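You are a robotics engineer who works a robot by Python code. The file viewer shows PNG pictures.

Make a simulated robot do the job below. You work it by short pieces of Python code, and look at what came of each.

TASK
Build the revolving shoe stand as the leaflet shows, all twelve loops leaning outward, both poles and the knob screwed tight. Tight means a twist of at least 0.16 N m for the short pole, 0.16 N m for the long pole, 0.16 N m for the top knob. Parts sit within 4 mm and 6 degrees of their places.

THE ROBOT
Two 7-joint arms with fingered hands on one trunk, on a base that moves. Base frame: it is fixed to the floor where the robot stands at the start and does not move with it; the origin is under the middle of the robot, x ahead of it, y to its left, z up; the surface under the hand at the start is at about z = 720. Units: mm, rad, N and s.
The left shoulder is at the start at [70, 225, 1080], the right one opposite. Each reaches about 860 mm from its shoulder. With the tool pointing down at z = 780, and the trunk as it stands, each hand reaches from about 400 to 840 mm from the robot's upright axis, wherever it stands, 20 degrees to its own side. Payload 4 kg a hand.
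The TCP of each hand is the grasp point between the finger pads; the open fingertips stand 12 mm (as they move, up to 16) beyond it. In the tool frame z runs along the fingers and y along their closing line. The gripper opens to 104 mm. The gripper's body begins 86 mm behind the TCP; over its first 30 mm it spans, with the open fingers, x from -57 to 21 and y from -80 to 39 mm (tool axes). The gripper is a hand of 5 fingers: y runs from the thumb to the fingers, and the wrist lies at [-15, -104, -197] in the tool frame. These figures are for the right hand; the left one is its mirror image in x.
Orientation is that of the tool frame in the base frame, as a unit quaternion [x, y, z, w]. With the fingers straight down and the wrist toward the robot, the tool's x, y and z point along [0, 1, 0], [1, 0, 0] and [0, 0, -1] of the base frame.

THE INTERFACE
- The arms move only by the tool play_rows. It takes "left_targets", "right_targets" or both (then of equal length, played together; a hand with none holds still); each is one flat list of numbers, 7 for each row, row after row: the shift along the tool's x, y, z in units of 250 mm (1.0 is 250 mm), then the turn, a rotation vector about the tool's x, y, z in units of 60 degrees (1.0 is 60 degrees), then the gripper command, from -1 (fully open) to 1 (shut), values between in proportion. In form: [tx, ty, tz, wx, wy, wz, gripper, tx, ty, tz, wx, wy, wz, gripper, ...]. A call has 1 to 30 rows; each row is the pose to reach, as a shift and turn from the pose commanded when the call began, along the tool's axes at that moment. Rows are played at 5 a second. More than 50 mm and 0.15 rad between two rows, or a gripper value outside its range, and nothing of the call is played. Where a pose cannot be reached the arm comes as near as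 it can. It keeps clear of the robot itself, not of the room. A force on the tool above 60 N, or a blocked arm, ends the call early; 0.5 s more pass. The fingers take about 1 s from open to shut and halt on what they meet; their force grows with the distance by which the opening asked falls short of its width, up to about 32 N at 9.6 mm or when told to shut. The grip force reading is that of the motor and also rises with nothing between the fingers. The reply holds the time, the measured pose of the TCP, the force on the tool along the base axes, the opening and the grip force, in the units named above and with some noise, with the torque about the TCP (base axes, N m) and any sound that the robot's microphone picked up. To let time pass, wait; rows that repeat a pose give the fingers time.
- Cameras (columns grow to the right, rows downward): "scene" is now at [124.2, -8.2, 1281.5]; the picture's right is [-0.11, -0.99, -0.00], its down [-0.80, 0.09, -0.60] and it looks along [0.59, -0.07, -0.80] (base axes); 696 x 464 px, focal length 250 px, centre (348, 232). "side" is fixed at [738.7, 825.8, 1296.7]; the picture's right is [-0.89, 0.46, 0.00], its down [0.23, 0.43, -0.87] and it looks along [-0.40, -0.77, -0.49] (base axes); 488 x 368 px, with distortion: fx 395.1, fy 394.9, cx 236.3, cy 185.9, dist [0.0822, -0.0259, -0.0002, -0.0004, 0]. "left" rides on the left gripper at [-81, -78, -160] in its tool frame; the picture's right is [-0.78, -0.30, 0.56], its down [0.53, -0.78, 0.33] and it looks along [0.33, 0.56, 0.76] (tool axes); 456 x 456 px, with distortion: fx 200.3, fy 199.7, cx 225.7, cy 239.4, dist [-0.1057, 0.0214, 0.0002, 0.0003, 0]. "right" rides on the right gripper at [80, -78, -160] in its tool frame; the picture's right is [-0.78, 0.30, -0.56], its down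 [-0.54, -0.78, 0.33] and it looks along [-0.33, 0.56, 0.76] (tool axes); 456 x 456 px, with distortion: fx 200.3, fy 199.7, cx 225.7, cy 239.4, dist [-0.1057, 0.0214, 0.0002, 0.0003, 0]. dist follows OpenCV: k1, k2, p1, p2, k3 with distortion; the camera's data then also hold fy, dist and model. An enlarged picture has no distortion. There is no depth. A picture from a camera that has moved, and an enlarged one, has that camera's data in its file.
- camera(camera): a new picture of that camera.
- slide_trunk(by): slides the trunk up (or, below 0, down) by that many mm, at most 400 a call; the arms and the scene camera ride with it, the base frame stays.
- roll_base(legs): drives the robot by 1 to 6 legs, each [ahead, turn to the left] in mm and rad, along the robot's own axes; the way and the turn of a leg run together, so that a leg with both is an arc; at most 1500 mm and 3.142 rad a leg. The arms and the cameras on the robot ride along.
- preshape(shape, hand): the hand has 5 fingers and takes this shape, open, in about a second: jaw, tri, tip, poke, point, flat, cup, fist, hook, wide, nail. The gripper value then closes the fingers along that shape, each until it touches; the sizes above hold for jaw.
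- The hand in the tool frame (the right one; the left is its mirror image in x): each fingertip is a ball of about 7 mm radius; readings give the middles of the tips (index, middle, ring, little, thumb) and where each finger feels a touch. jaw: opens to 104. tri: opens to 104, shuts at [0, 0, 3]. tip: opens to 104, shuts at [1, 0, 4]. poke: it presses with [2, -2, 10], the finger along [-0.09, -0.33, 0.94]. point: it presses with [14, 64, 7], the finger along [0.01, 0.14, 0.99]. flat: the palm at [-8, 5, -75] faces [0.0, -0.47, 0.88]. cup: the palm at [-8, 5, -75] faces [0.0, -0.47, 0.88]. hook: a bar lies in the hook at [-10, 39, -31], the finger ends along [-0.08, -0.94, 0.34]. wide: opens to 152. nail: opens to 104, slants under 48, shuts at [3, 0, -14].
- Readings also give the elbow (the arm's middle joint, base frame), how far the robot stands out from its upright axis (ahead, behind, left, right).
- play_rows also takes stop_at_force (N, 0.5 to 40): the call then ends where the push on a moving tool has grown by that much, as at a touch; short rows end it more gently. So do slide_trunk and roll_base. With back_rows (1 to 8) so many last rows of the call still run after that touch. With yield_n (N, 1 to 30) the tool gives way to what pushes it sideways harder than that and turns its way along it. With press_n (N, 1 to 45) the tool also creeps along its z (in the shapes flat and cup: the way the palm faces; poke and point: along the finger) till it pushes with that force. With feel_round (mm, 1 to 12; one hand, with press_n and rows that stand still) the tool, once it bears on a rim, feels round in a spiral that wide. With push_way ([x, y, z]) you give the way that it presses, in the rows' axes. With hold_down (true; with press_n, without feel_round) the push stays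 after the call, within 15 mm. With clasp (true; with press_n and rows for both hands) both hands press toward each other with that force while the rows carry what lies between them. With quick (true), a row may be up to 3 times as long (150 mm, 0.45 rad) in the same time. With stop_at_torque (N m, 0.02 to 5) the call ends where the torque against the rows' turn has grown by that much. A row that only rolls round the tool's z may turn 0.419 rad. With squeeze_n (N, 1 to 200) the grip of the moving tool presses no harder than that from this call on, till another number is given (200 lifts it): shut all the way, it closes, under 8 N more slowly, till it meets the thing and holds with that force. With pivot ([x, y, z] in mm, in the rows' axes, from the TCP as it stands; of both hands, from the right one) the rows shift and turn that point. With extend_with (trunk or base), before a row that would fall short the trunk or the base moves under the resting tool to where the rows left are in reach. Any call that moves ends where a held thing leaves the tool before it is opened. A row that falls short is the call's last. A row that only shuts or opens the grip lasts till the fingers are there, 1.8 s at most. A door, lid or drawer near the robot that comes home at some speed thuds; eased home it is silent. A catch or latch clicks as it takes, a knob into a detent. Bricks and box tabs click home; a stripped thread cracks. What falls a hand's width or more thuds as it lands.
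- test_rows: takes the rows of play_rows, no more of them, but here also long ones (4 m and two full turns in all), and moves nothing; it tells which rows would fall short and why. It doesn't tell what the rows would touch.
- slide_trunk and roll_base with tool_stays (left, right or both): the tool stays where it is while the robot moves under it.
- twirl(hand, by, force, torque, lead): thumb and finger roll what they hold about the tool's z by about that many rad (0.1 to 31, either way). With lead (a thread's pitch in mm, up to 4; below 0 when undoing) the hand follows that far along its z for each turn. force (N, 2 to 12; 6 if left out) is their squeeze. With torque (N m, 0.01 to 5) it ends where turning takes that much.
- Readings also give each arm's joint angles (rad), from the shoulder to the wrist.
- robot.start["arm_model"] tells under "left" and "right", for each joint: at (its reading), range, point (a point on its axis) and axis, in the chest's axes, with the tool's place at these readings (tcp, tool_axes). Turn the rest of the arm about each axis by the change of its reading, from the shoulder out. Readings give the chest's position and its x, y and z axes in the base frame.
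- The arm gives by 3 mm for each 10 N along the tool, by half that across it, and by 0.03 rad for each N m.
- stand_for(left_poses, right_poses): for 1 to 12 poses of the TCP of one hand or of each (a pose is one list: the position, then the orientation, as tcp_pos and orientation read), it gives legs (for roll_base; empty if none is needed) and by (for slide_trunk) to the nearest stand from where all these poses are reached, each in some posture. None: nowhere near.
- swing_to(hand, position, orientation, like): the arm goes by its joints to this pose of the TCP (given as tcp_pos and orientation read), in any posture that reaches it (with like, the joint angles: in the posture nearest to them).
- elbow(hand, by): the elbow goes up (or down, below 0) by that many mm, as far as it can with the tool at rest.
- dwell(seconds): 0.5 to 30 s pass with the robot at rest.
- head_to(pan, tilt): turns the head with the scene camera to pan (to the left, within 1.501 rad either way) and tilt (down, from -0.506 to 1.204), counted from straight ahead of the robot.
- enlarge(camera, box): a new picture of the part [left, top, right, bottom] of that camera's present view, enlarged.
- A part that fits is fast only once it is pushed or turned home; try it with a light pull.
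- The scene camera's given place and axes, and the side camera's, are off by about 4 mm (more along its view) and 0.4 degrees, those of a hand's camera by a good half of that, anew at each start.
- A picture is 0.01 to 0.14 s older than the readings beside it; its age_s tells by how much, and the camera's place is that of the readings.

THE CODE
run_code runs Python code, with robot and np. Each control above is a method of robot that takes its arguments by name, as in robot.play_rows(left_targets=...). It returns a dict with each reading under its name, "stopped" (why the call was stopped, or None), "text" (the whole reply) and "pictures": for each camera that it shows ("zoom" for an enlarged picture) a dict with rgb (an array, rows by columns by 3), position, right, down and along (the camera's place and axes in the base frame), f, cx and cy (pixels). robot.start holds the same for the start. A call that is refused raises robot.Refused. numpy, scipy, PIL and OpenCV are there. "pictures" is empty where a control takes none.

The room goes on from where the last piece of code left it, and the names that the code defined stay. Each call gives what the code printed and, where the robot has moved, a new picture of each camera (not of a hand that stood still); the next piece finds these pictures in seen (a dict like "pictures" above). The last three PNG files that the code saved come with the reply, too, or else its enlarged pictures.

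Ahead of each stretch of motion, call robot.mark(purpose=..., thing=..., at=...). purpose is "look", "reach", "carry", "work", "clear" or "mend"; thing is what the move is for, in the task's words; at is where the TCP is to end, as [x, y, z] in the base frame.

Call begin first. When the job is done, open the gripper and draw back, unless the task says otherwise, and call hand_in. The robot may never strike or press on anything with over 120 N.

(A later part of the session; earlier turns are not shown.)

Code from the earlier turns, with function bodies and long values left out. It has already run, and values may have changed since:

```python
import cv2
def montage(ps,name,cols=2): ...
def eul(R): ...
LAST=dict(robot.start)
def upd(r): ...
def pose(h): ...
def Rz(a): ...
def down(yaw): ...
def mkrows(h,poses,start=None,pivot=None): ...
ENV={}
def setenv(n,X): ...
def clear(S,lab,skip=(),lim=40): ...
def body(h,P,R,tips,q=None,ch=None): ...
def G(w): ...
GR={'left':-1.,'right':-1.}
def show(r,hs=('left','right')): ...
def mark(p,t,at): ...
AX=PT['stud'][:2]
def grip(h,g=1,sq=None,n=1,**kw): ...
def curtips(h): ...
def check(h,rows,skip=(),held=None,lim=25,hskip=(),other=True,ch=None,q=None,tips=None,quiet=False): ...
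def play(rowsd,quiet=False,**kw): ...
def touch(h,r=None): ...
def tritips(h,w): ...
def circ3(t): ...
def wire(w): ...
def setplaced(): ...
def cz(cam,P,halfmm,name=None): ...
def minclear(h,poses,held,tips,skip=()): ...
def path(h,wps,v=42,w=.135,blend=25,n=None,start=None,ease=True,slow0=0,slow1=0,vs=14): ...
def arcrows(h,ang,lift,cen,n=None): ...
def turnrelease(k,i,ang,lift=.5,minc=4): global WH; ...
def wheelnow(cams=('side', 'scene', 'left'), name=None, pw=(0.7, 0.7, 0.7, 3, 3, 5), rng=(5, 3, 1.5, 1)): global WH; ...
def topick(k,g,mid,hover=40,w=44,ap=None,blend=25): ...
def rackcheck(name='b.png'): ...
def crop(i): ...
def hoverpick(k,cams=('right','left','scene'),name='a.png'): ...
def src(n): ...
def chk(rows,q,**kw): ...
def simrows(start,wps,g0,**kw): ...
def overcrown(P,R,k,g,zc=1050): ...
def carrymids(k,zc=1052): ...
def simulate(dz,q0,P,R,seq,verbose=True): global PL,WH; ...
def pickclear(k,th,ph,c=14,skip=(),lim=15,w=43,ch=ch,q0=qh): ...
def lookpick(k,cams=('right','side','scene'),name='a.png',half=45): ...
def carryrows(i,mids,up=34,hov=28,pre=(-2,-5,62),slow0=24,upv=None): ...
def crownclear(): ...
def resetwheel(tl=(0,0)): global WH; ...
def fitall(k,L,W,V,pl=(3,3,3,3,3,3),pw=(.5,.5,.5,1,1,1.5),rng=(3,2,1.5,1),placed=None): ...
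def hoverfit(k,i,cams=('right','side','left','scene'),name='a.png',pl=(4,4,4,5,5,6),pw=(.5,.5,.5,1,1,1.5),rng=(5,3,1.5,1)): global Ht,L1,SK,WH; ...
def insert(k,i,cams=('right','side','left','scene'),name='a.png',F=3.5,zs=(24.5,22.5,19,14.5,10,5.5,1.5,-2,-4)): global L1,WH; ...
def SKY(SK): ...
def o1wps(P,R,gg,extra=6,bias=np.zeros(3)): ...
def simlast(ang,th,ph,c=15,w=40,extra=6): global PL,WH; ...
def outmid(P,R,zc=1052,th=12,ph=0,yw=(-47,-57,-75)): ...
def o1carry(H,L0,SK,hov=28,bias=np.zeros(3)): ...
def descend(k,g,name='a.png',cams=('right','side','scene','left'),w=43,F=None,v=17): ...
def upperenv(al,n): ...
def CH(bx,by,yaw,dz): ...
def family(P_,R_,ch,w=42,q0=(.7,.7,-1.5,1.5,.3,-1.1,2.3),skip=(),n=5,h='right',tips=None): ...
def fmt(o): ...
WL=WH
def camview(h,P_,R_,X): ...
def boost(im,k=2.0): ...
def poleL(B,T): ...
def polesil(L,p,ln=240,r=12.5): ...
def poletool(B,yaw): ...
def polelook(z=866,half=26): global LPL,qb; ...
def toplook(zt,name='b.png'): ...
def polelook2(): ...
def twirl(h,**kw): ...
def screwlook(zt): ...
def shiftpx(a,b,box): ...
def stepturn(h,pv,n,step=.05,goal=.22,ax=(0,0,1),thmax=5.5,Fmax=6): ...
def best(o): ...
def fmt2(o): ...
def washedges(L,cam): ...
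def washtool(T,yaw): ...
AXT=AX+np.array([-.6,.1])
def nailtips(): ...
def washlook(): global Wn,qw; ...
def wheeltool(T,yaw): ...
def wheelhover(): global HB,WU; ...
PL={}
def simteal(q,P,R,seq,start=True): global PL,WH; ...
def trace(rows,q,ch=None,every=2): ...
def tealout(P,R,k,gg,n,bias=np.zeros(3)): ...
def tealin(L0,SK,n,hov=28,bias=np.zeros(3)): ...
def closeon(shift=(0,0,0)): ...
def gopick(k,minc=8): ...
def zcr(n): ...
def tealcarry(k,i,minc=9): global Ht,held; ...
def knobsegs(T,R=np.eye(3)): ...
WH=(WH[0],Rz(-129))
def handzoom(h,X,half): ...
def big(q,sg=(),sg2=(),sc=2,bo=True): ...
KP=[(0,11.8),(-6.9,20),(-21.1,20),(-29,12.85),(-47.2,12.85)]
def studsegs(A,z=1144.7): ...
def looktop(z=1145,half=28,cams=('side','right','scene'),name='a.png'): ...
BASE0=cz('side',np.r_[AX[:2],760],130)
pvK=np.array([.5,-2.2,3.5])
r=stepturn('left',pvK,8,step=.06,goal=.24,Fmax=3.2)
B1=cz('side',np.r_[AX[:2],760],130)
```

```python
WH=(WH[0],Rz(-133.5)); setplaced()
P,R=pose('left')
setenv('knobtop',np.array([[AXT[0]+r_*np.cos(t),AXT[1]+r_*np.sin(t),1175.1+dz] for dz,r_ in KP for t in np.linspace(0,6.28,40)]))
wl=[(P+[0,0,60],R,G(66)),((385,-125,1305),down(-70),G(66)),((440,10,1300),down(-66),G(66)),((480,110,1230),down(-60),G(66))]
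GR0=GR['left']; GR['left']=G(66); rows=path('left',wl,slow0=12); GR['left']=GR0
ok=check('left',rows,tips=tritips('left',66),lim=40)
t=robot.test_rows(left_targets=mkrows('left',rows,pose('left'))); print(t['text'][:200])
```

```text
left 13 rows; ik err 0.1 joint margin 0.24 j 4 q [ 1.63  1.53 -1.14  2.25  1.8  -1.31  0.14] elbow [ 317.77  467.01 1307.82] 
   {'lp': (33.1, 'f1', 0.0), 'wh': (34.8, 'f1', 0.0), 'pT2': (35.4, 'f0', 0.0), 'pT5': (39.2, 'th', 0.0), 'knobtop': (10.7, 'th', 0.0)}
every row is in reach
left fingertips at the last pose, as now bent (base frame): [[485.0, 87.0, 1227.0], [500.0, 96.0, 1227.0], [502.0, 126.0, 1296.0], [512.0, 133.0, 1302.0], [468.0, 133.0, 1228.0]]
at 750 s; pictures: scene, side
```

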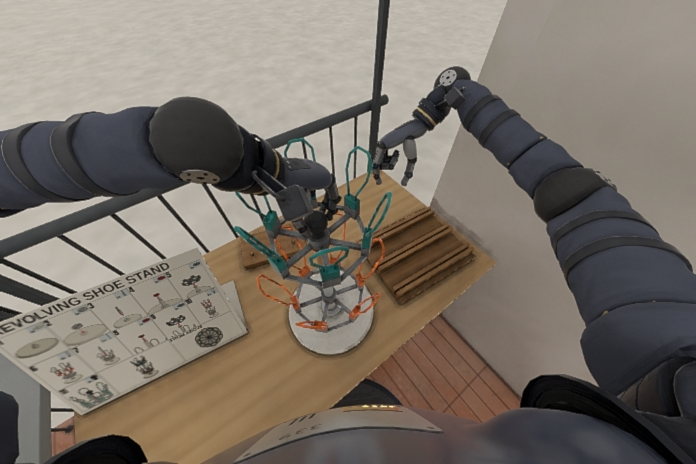

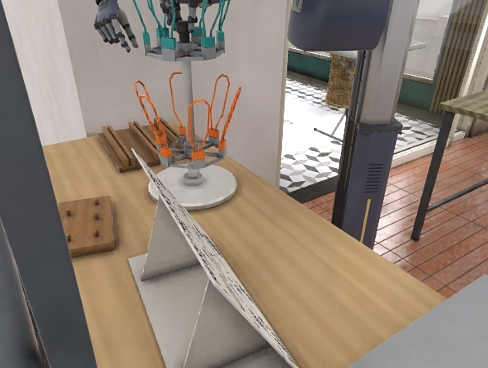

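```python
tq=[]
for i in range(6):
    r=robot.camera(camera='side')
    if 'left_wrist_torque' in r: tq.append(r['left_wrist_torque'][2])
print(tq,np.mean(tq) if tq else list(r.keys()))
if not tq or np.mean(tq)>.2:
    mark('clear','top knob',rows[-1][0])
    r=upd(robot.play_rows(left_targets=[0,0,0,0,0,0,G(66)])); GR['left']=G(66); print(LAST['left_width'],touch('left'),LAST['left_fingertips'],LAST['left_contact_force'])
    if LAST['left_width']>58 and not touch('left'):
        rows=path('left',wl,slow0=12); r=play({'left':rows})
```

```text
[] ['stopped', 'text', 'taken', 'pictures']
66.3 None [[-9.3, 40.0, 4.0], [9.4, 40.0, 3.2], [25.3, -7.1, -56.5], [37.5, -8.2, -63.5], [0.4, -41.5, 3.5]] [-0.8, 0.3, 0.2]
left [ 481.4  111.  1230.5] R [-59.73   0.23  -0.41] w 66.3 ff 0.1 F [0.9, -0.6, -0.3] T [0.02, 0.01, 0.01] el [318.0, 467.0, 1305.7]
t 755.3 stopped: None ["left joints allow a turn about the tool's z of: [3.142, -2.793]"] chest z 1296.2
at 755 s; pictures: scene, left, side
```

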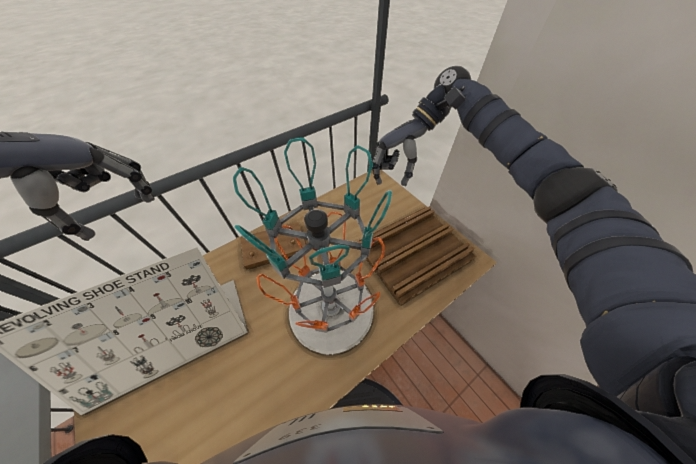

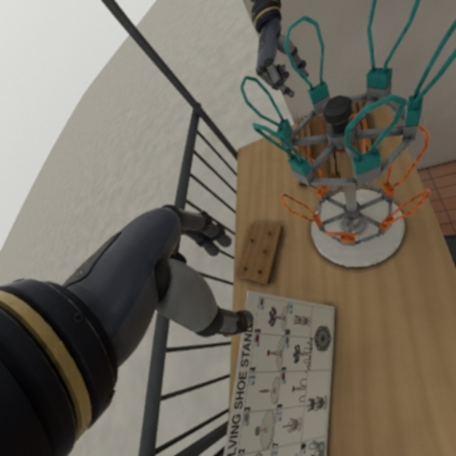

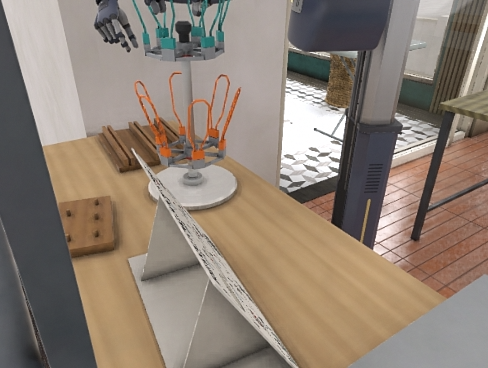

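```python
wheelnow(cams=('side','scene','left','right'),name=None,pw=(1,1,1,3,3,5))
ims=[]
for c in ('side','right','left','scene'):
    ims.append(crop(cz(c,np.r_[AX[:2],1160],150)['rgb']))
for c in ('side','right','left','scene'):
    ims.append(crop(cz(c,np.r_[AX[:2],860],170)['rgb']))
montage(ims,'a.png',4)
ims=[cz('side',np.r_[AX[:2],z],h)['rgb'] for z,h in ((1125,85),(845,85),(765,70))]
ims+=[robot.enlarge(camera='left',box=[225,285,345,405])['pictures']['zoom']['rgb']]
montage(ims,'b.png',4)
z=robot.enlarge(camera='scene',box=[0,245,255,415])['pictures']['zoom']['rgb']
from PIL import Image
Image.fromarray(cv2.resize(z.astype('uint8'),None,fx=2,fy=2,interpolation=cv2.INTER_CUBIC)).save('c.png')
```

```text
shifts {'side': [1.0, 1.8], 'scene': [-1.7, 2.2], 'left': [1.9, 4.4], 'right': [-0.3, 1.9]} n {'side': [7, 62, 57, 84, 81, 98, 91], 'scene': [0, 118, 124, 102, 125, 104, 115], 'left': [6, 69, 118, 122, 115, 124, 57], 'right': [8, 70, 113, 80, 105, 73, 61]} med 0.44
wheel [ 375.78 -142.77 1124.01] [-133.46    0.1    -0.01] gap,lean {'T1': [3.9, -0.8], 'T2': [4.2, -0.7], 'T3': [3.9, -0.5], 'T4': [3.8, -0.7], 'T5': [4.0, -0.5], 'T6': [3.7, -0.9]}
at 755 s; pictures: a.png, b.png, c.png
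```

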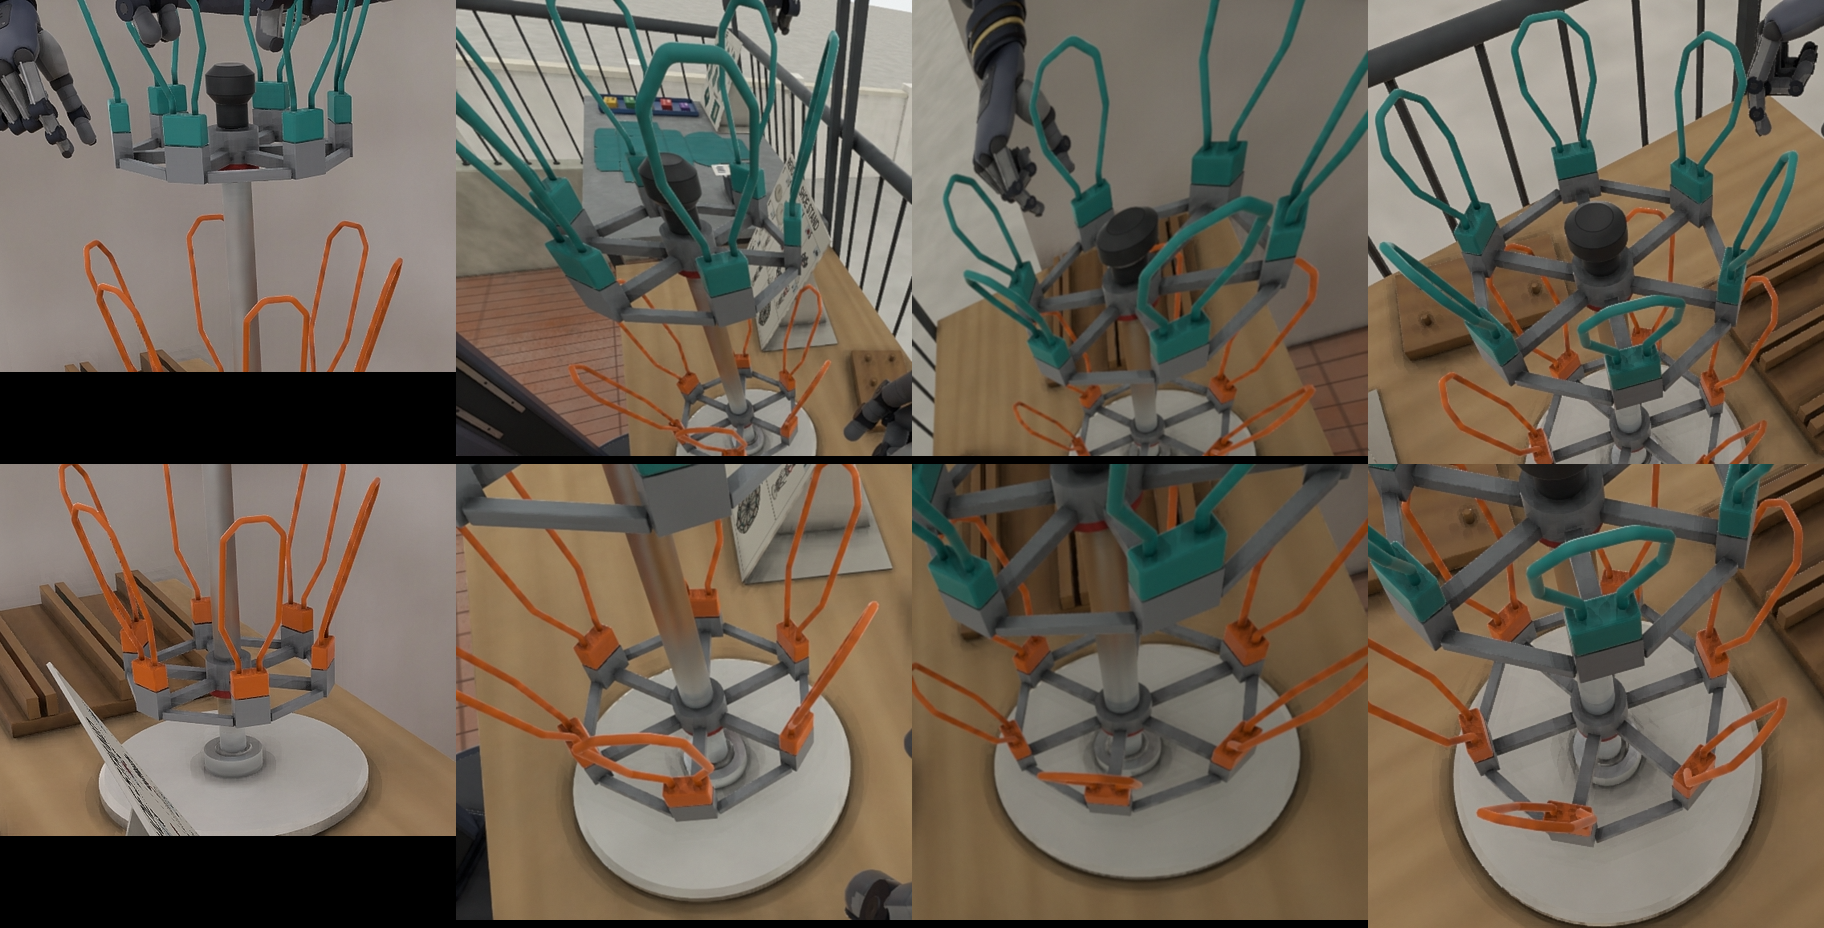

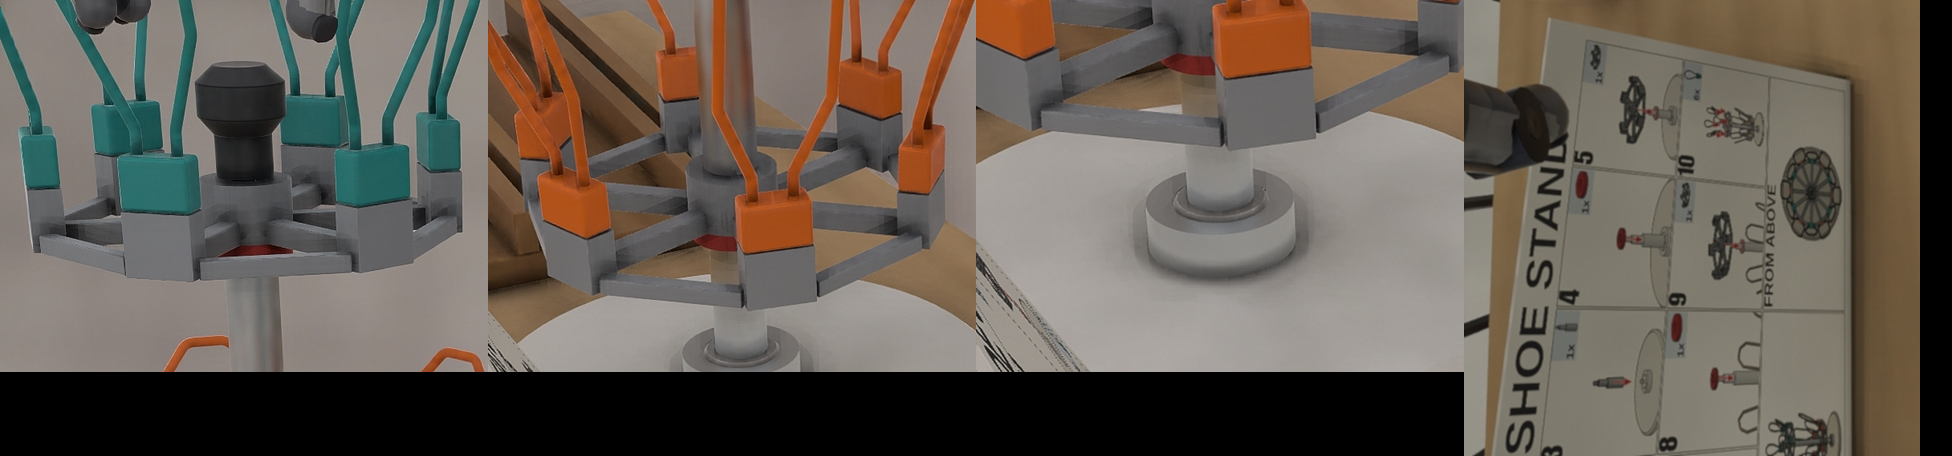

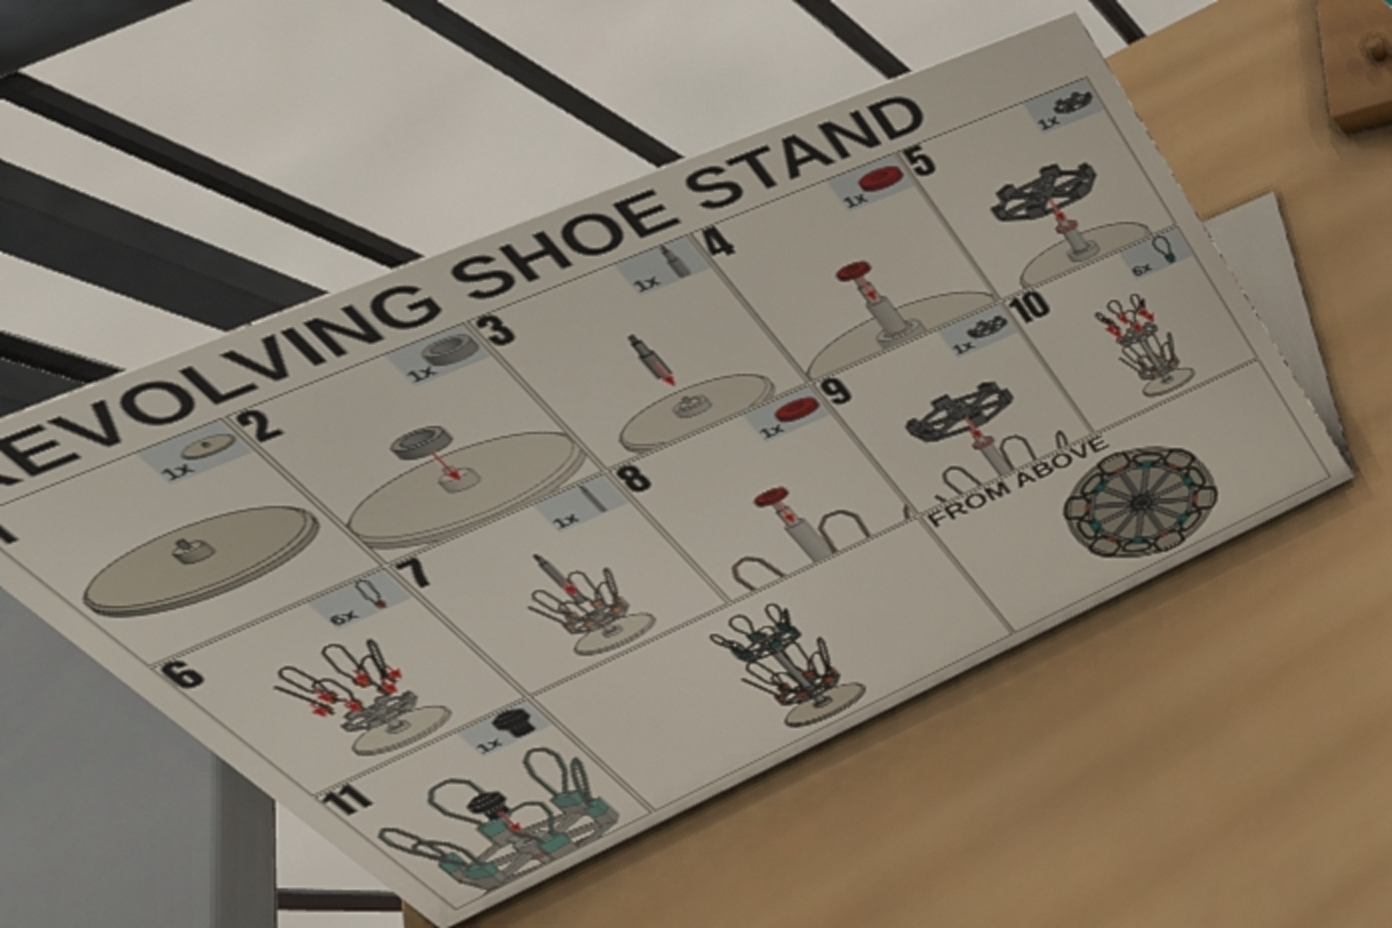

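```python
svWH,svPL,svENV=WH,dict(PL),dict(ENV)
for h in ('left','right'):
    P,R=pose(h); print(h,clear(*body(h,P,R,curtips(h),np.array(LAST[h+'_joint angles'])),lim=140))
WH=(WL[0].copy(),Rz(-2)@WL[1]); PL={'O%d'%(i+1):i for i in range(6)}
wheelnow(cams=('side','right','left'),name='a.png',pw=(1,1,.3,3,3,5))
yl=eul(WH[1])[0]; WH,PL=svWH,svPL; ENV.clear(); ENV.update(svENV)
print('offset',(eul(WH[1])[0]-yl)%60)
```

```text
left {'pT4': (111.2, 'f0')}
right {'pO6': (124.8, 'f0'), 'pO2': (112.6, 'f0'), 'wh': (112.0, 'f0'), 'pT2': (114.1, 'f0')}
  shifts {'side': [0.5, 1.9], 'right': [0.3, 1.7], 'left': [0.2, 3.8]} n {'side': [11, 107, 70, 101, 96, 117, 82], 'right': [0, 86, 108, 90, 125, 38, 96], 'left': [0, 82, 10, 83, 99, 53, 89]} med 0.39
wheel [ 376.27 -142.63  847.07] [-159.6    -0.08    0.13] gap,lean {'O1': [7.1, 1.5], 'O2': [6.9, 1.6], 'O3': [6.8, 1.4], 'O4': [7.1, 1.4], 'O5': [7.3, 1.4], 'O6': [7.1, 1.4]}
offset 26.135627076866257
at 755 s; pictures: a.png
```

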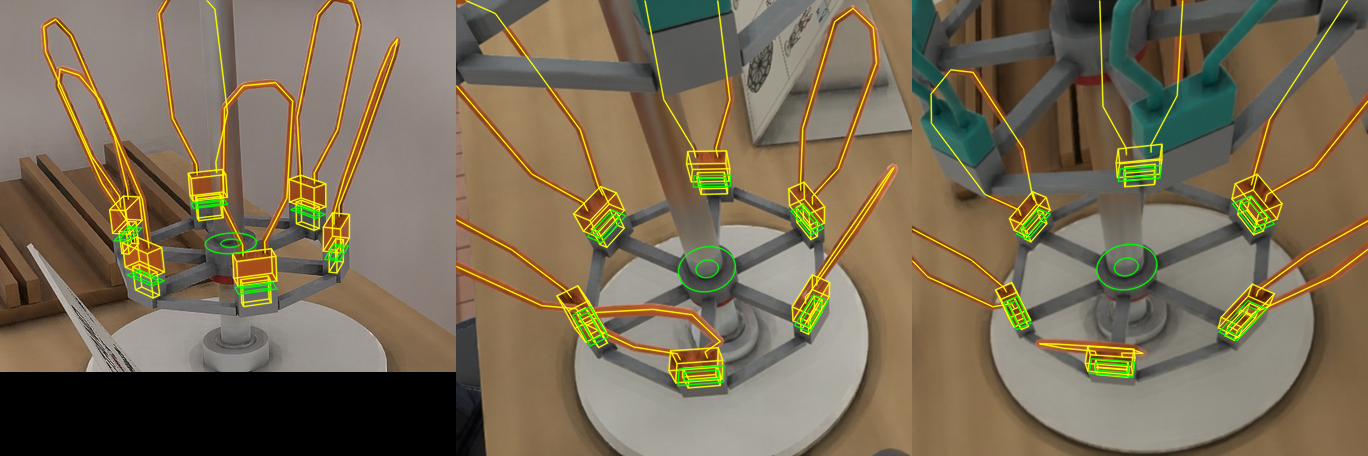

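Request:
hand_in()

```text
Handed in.
```

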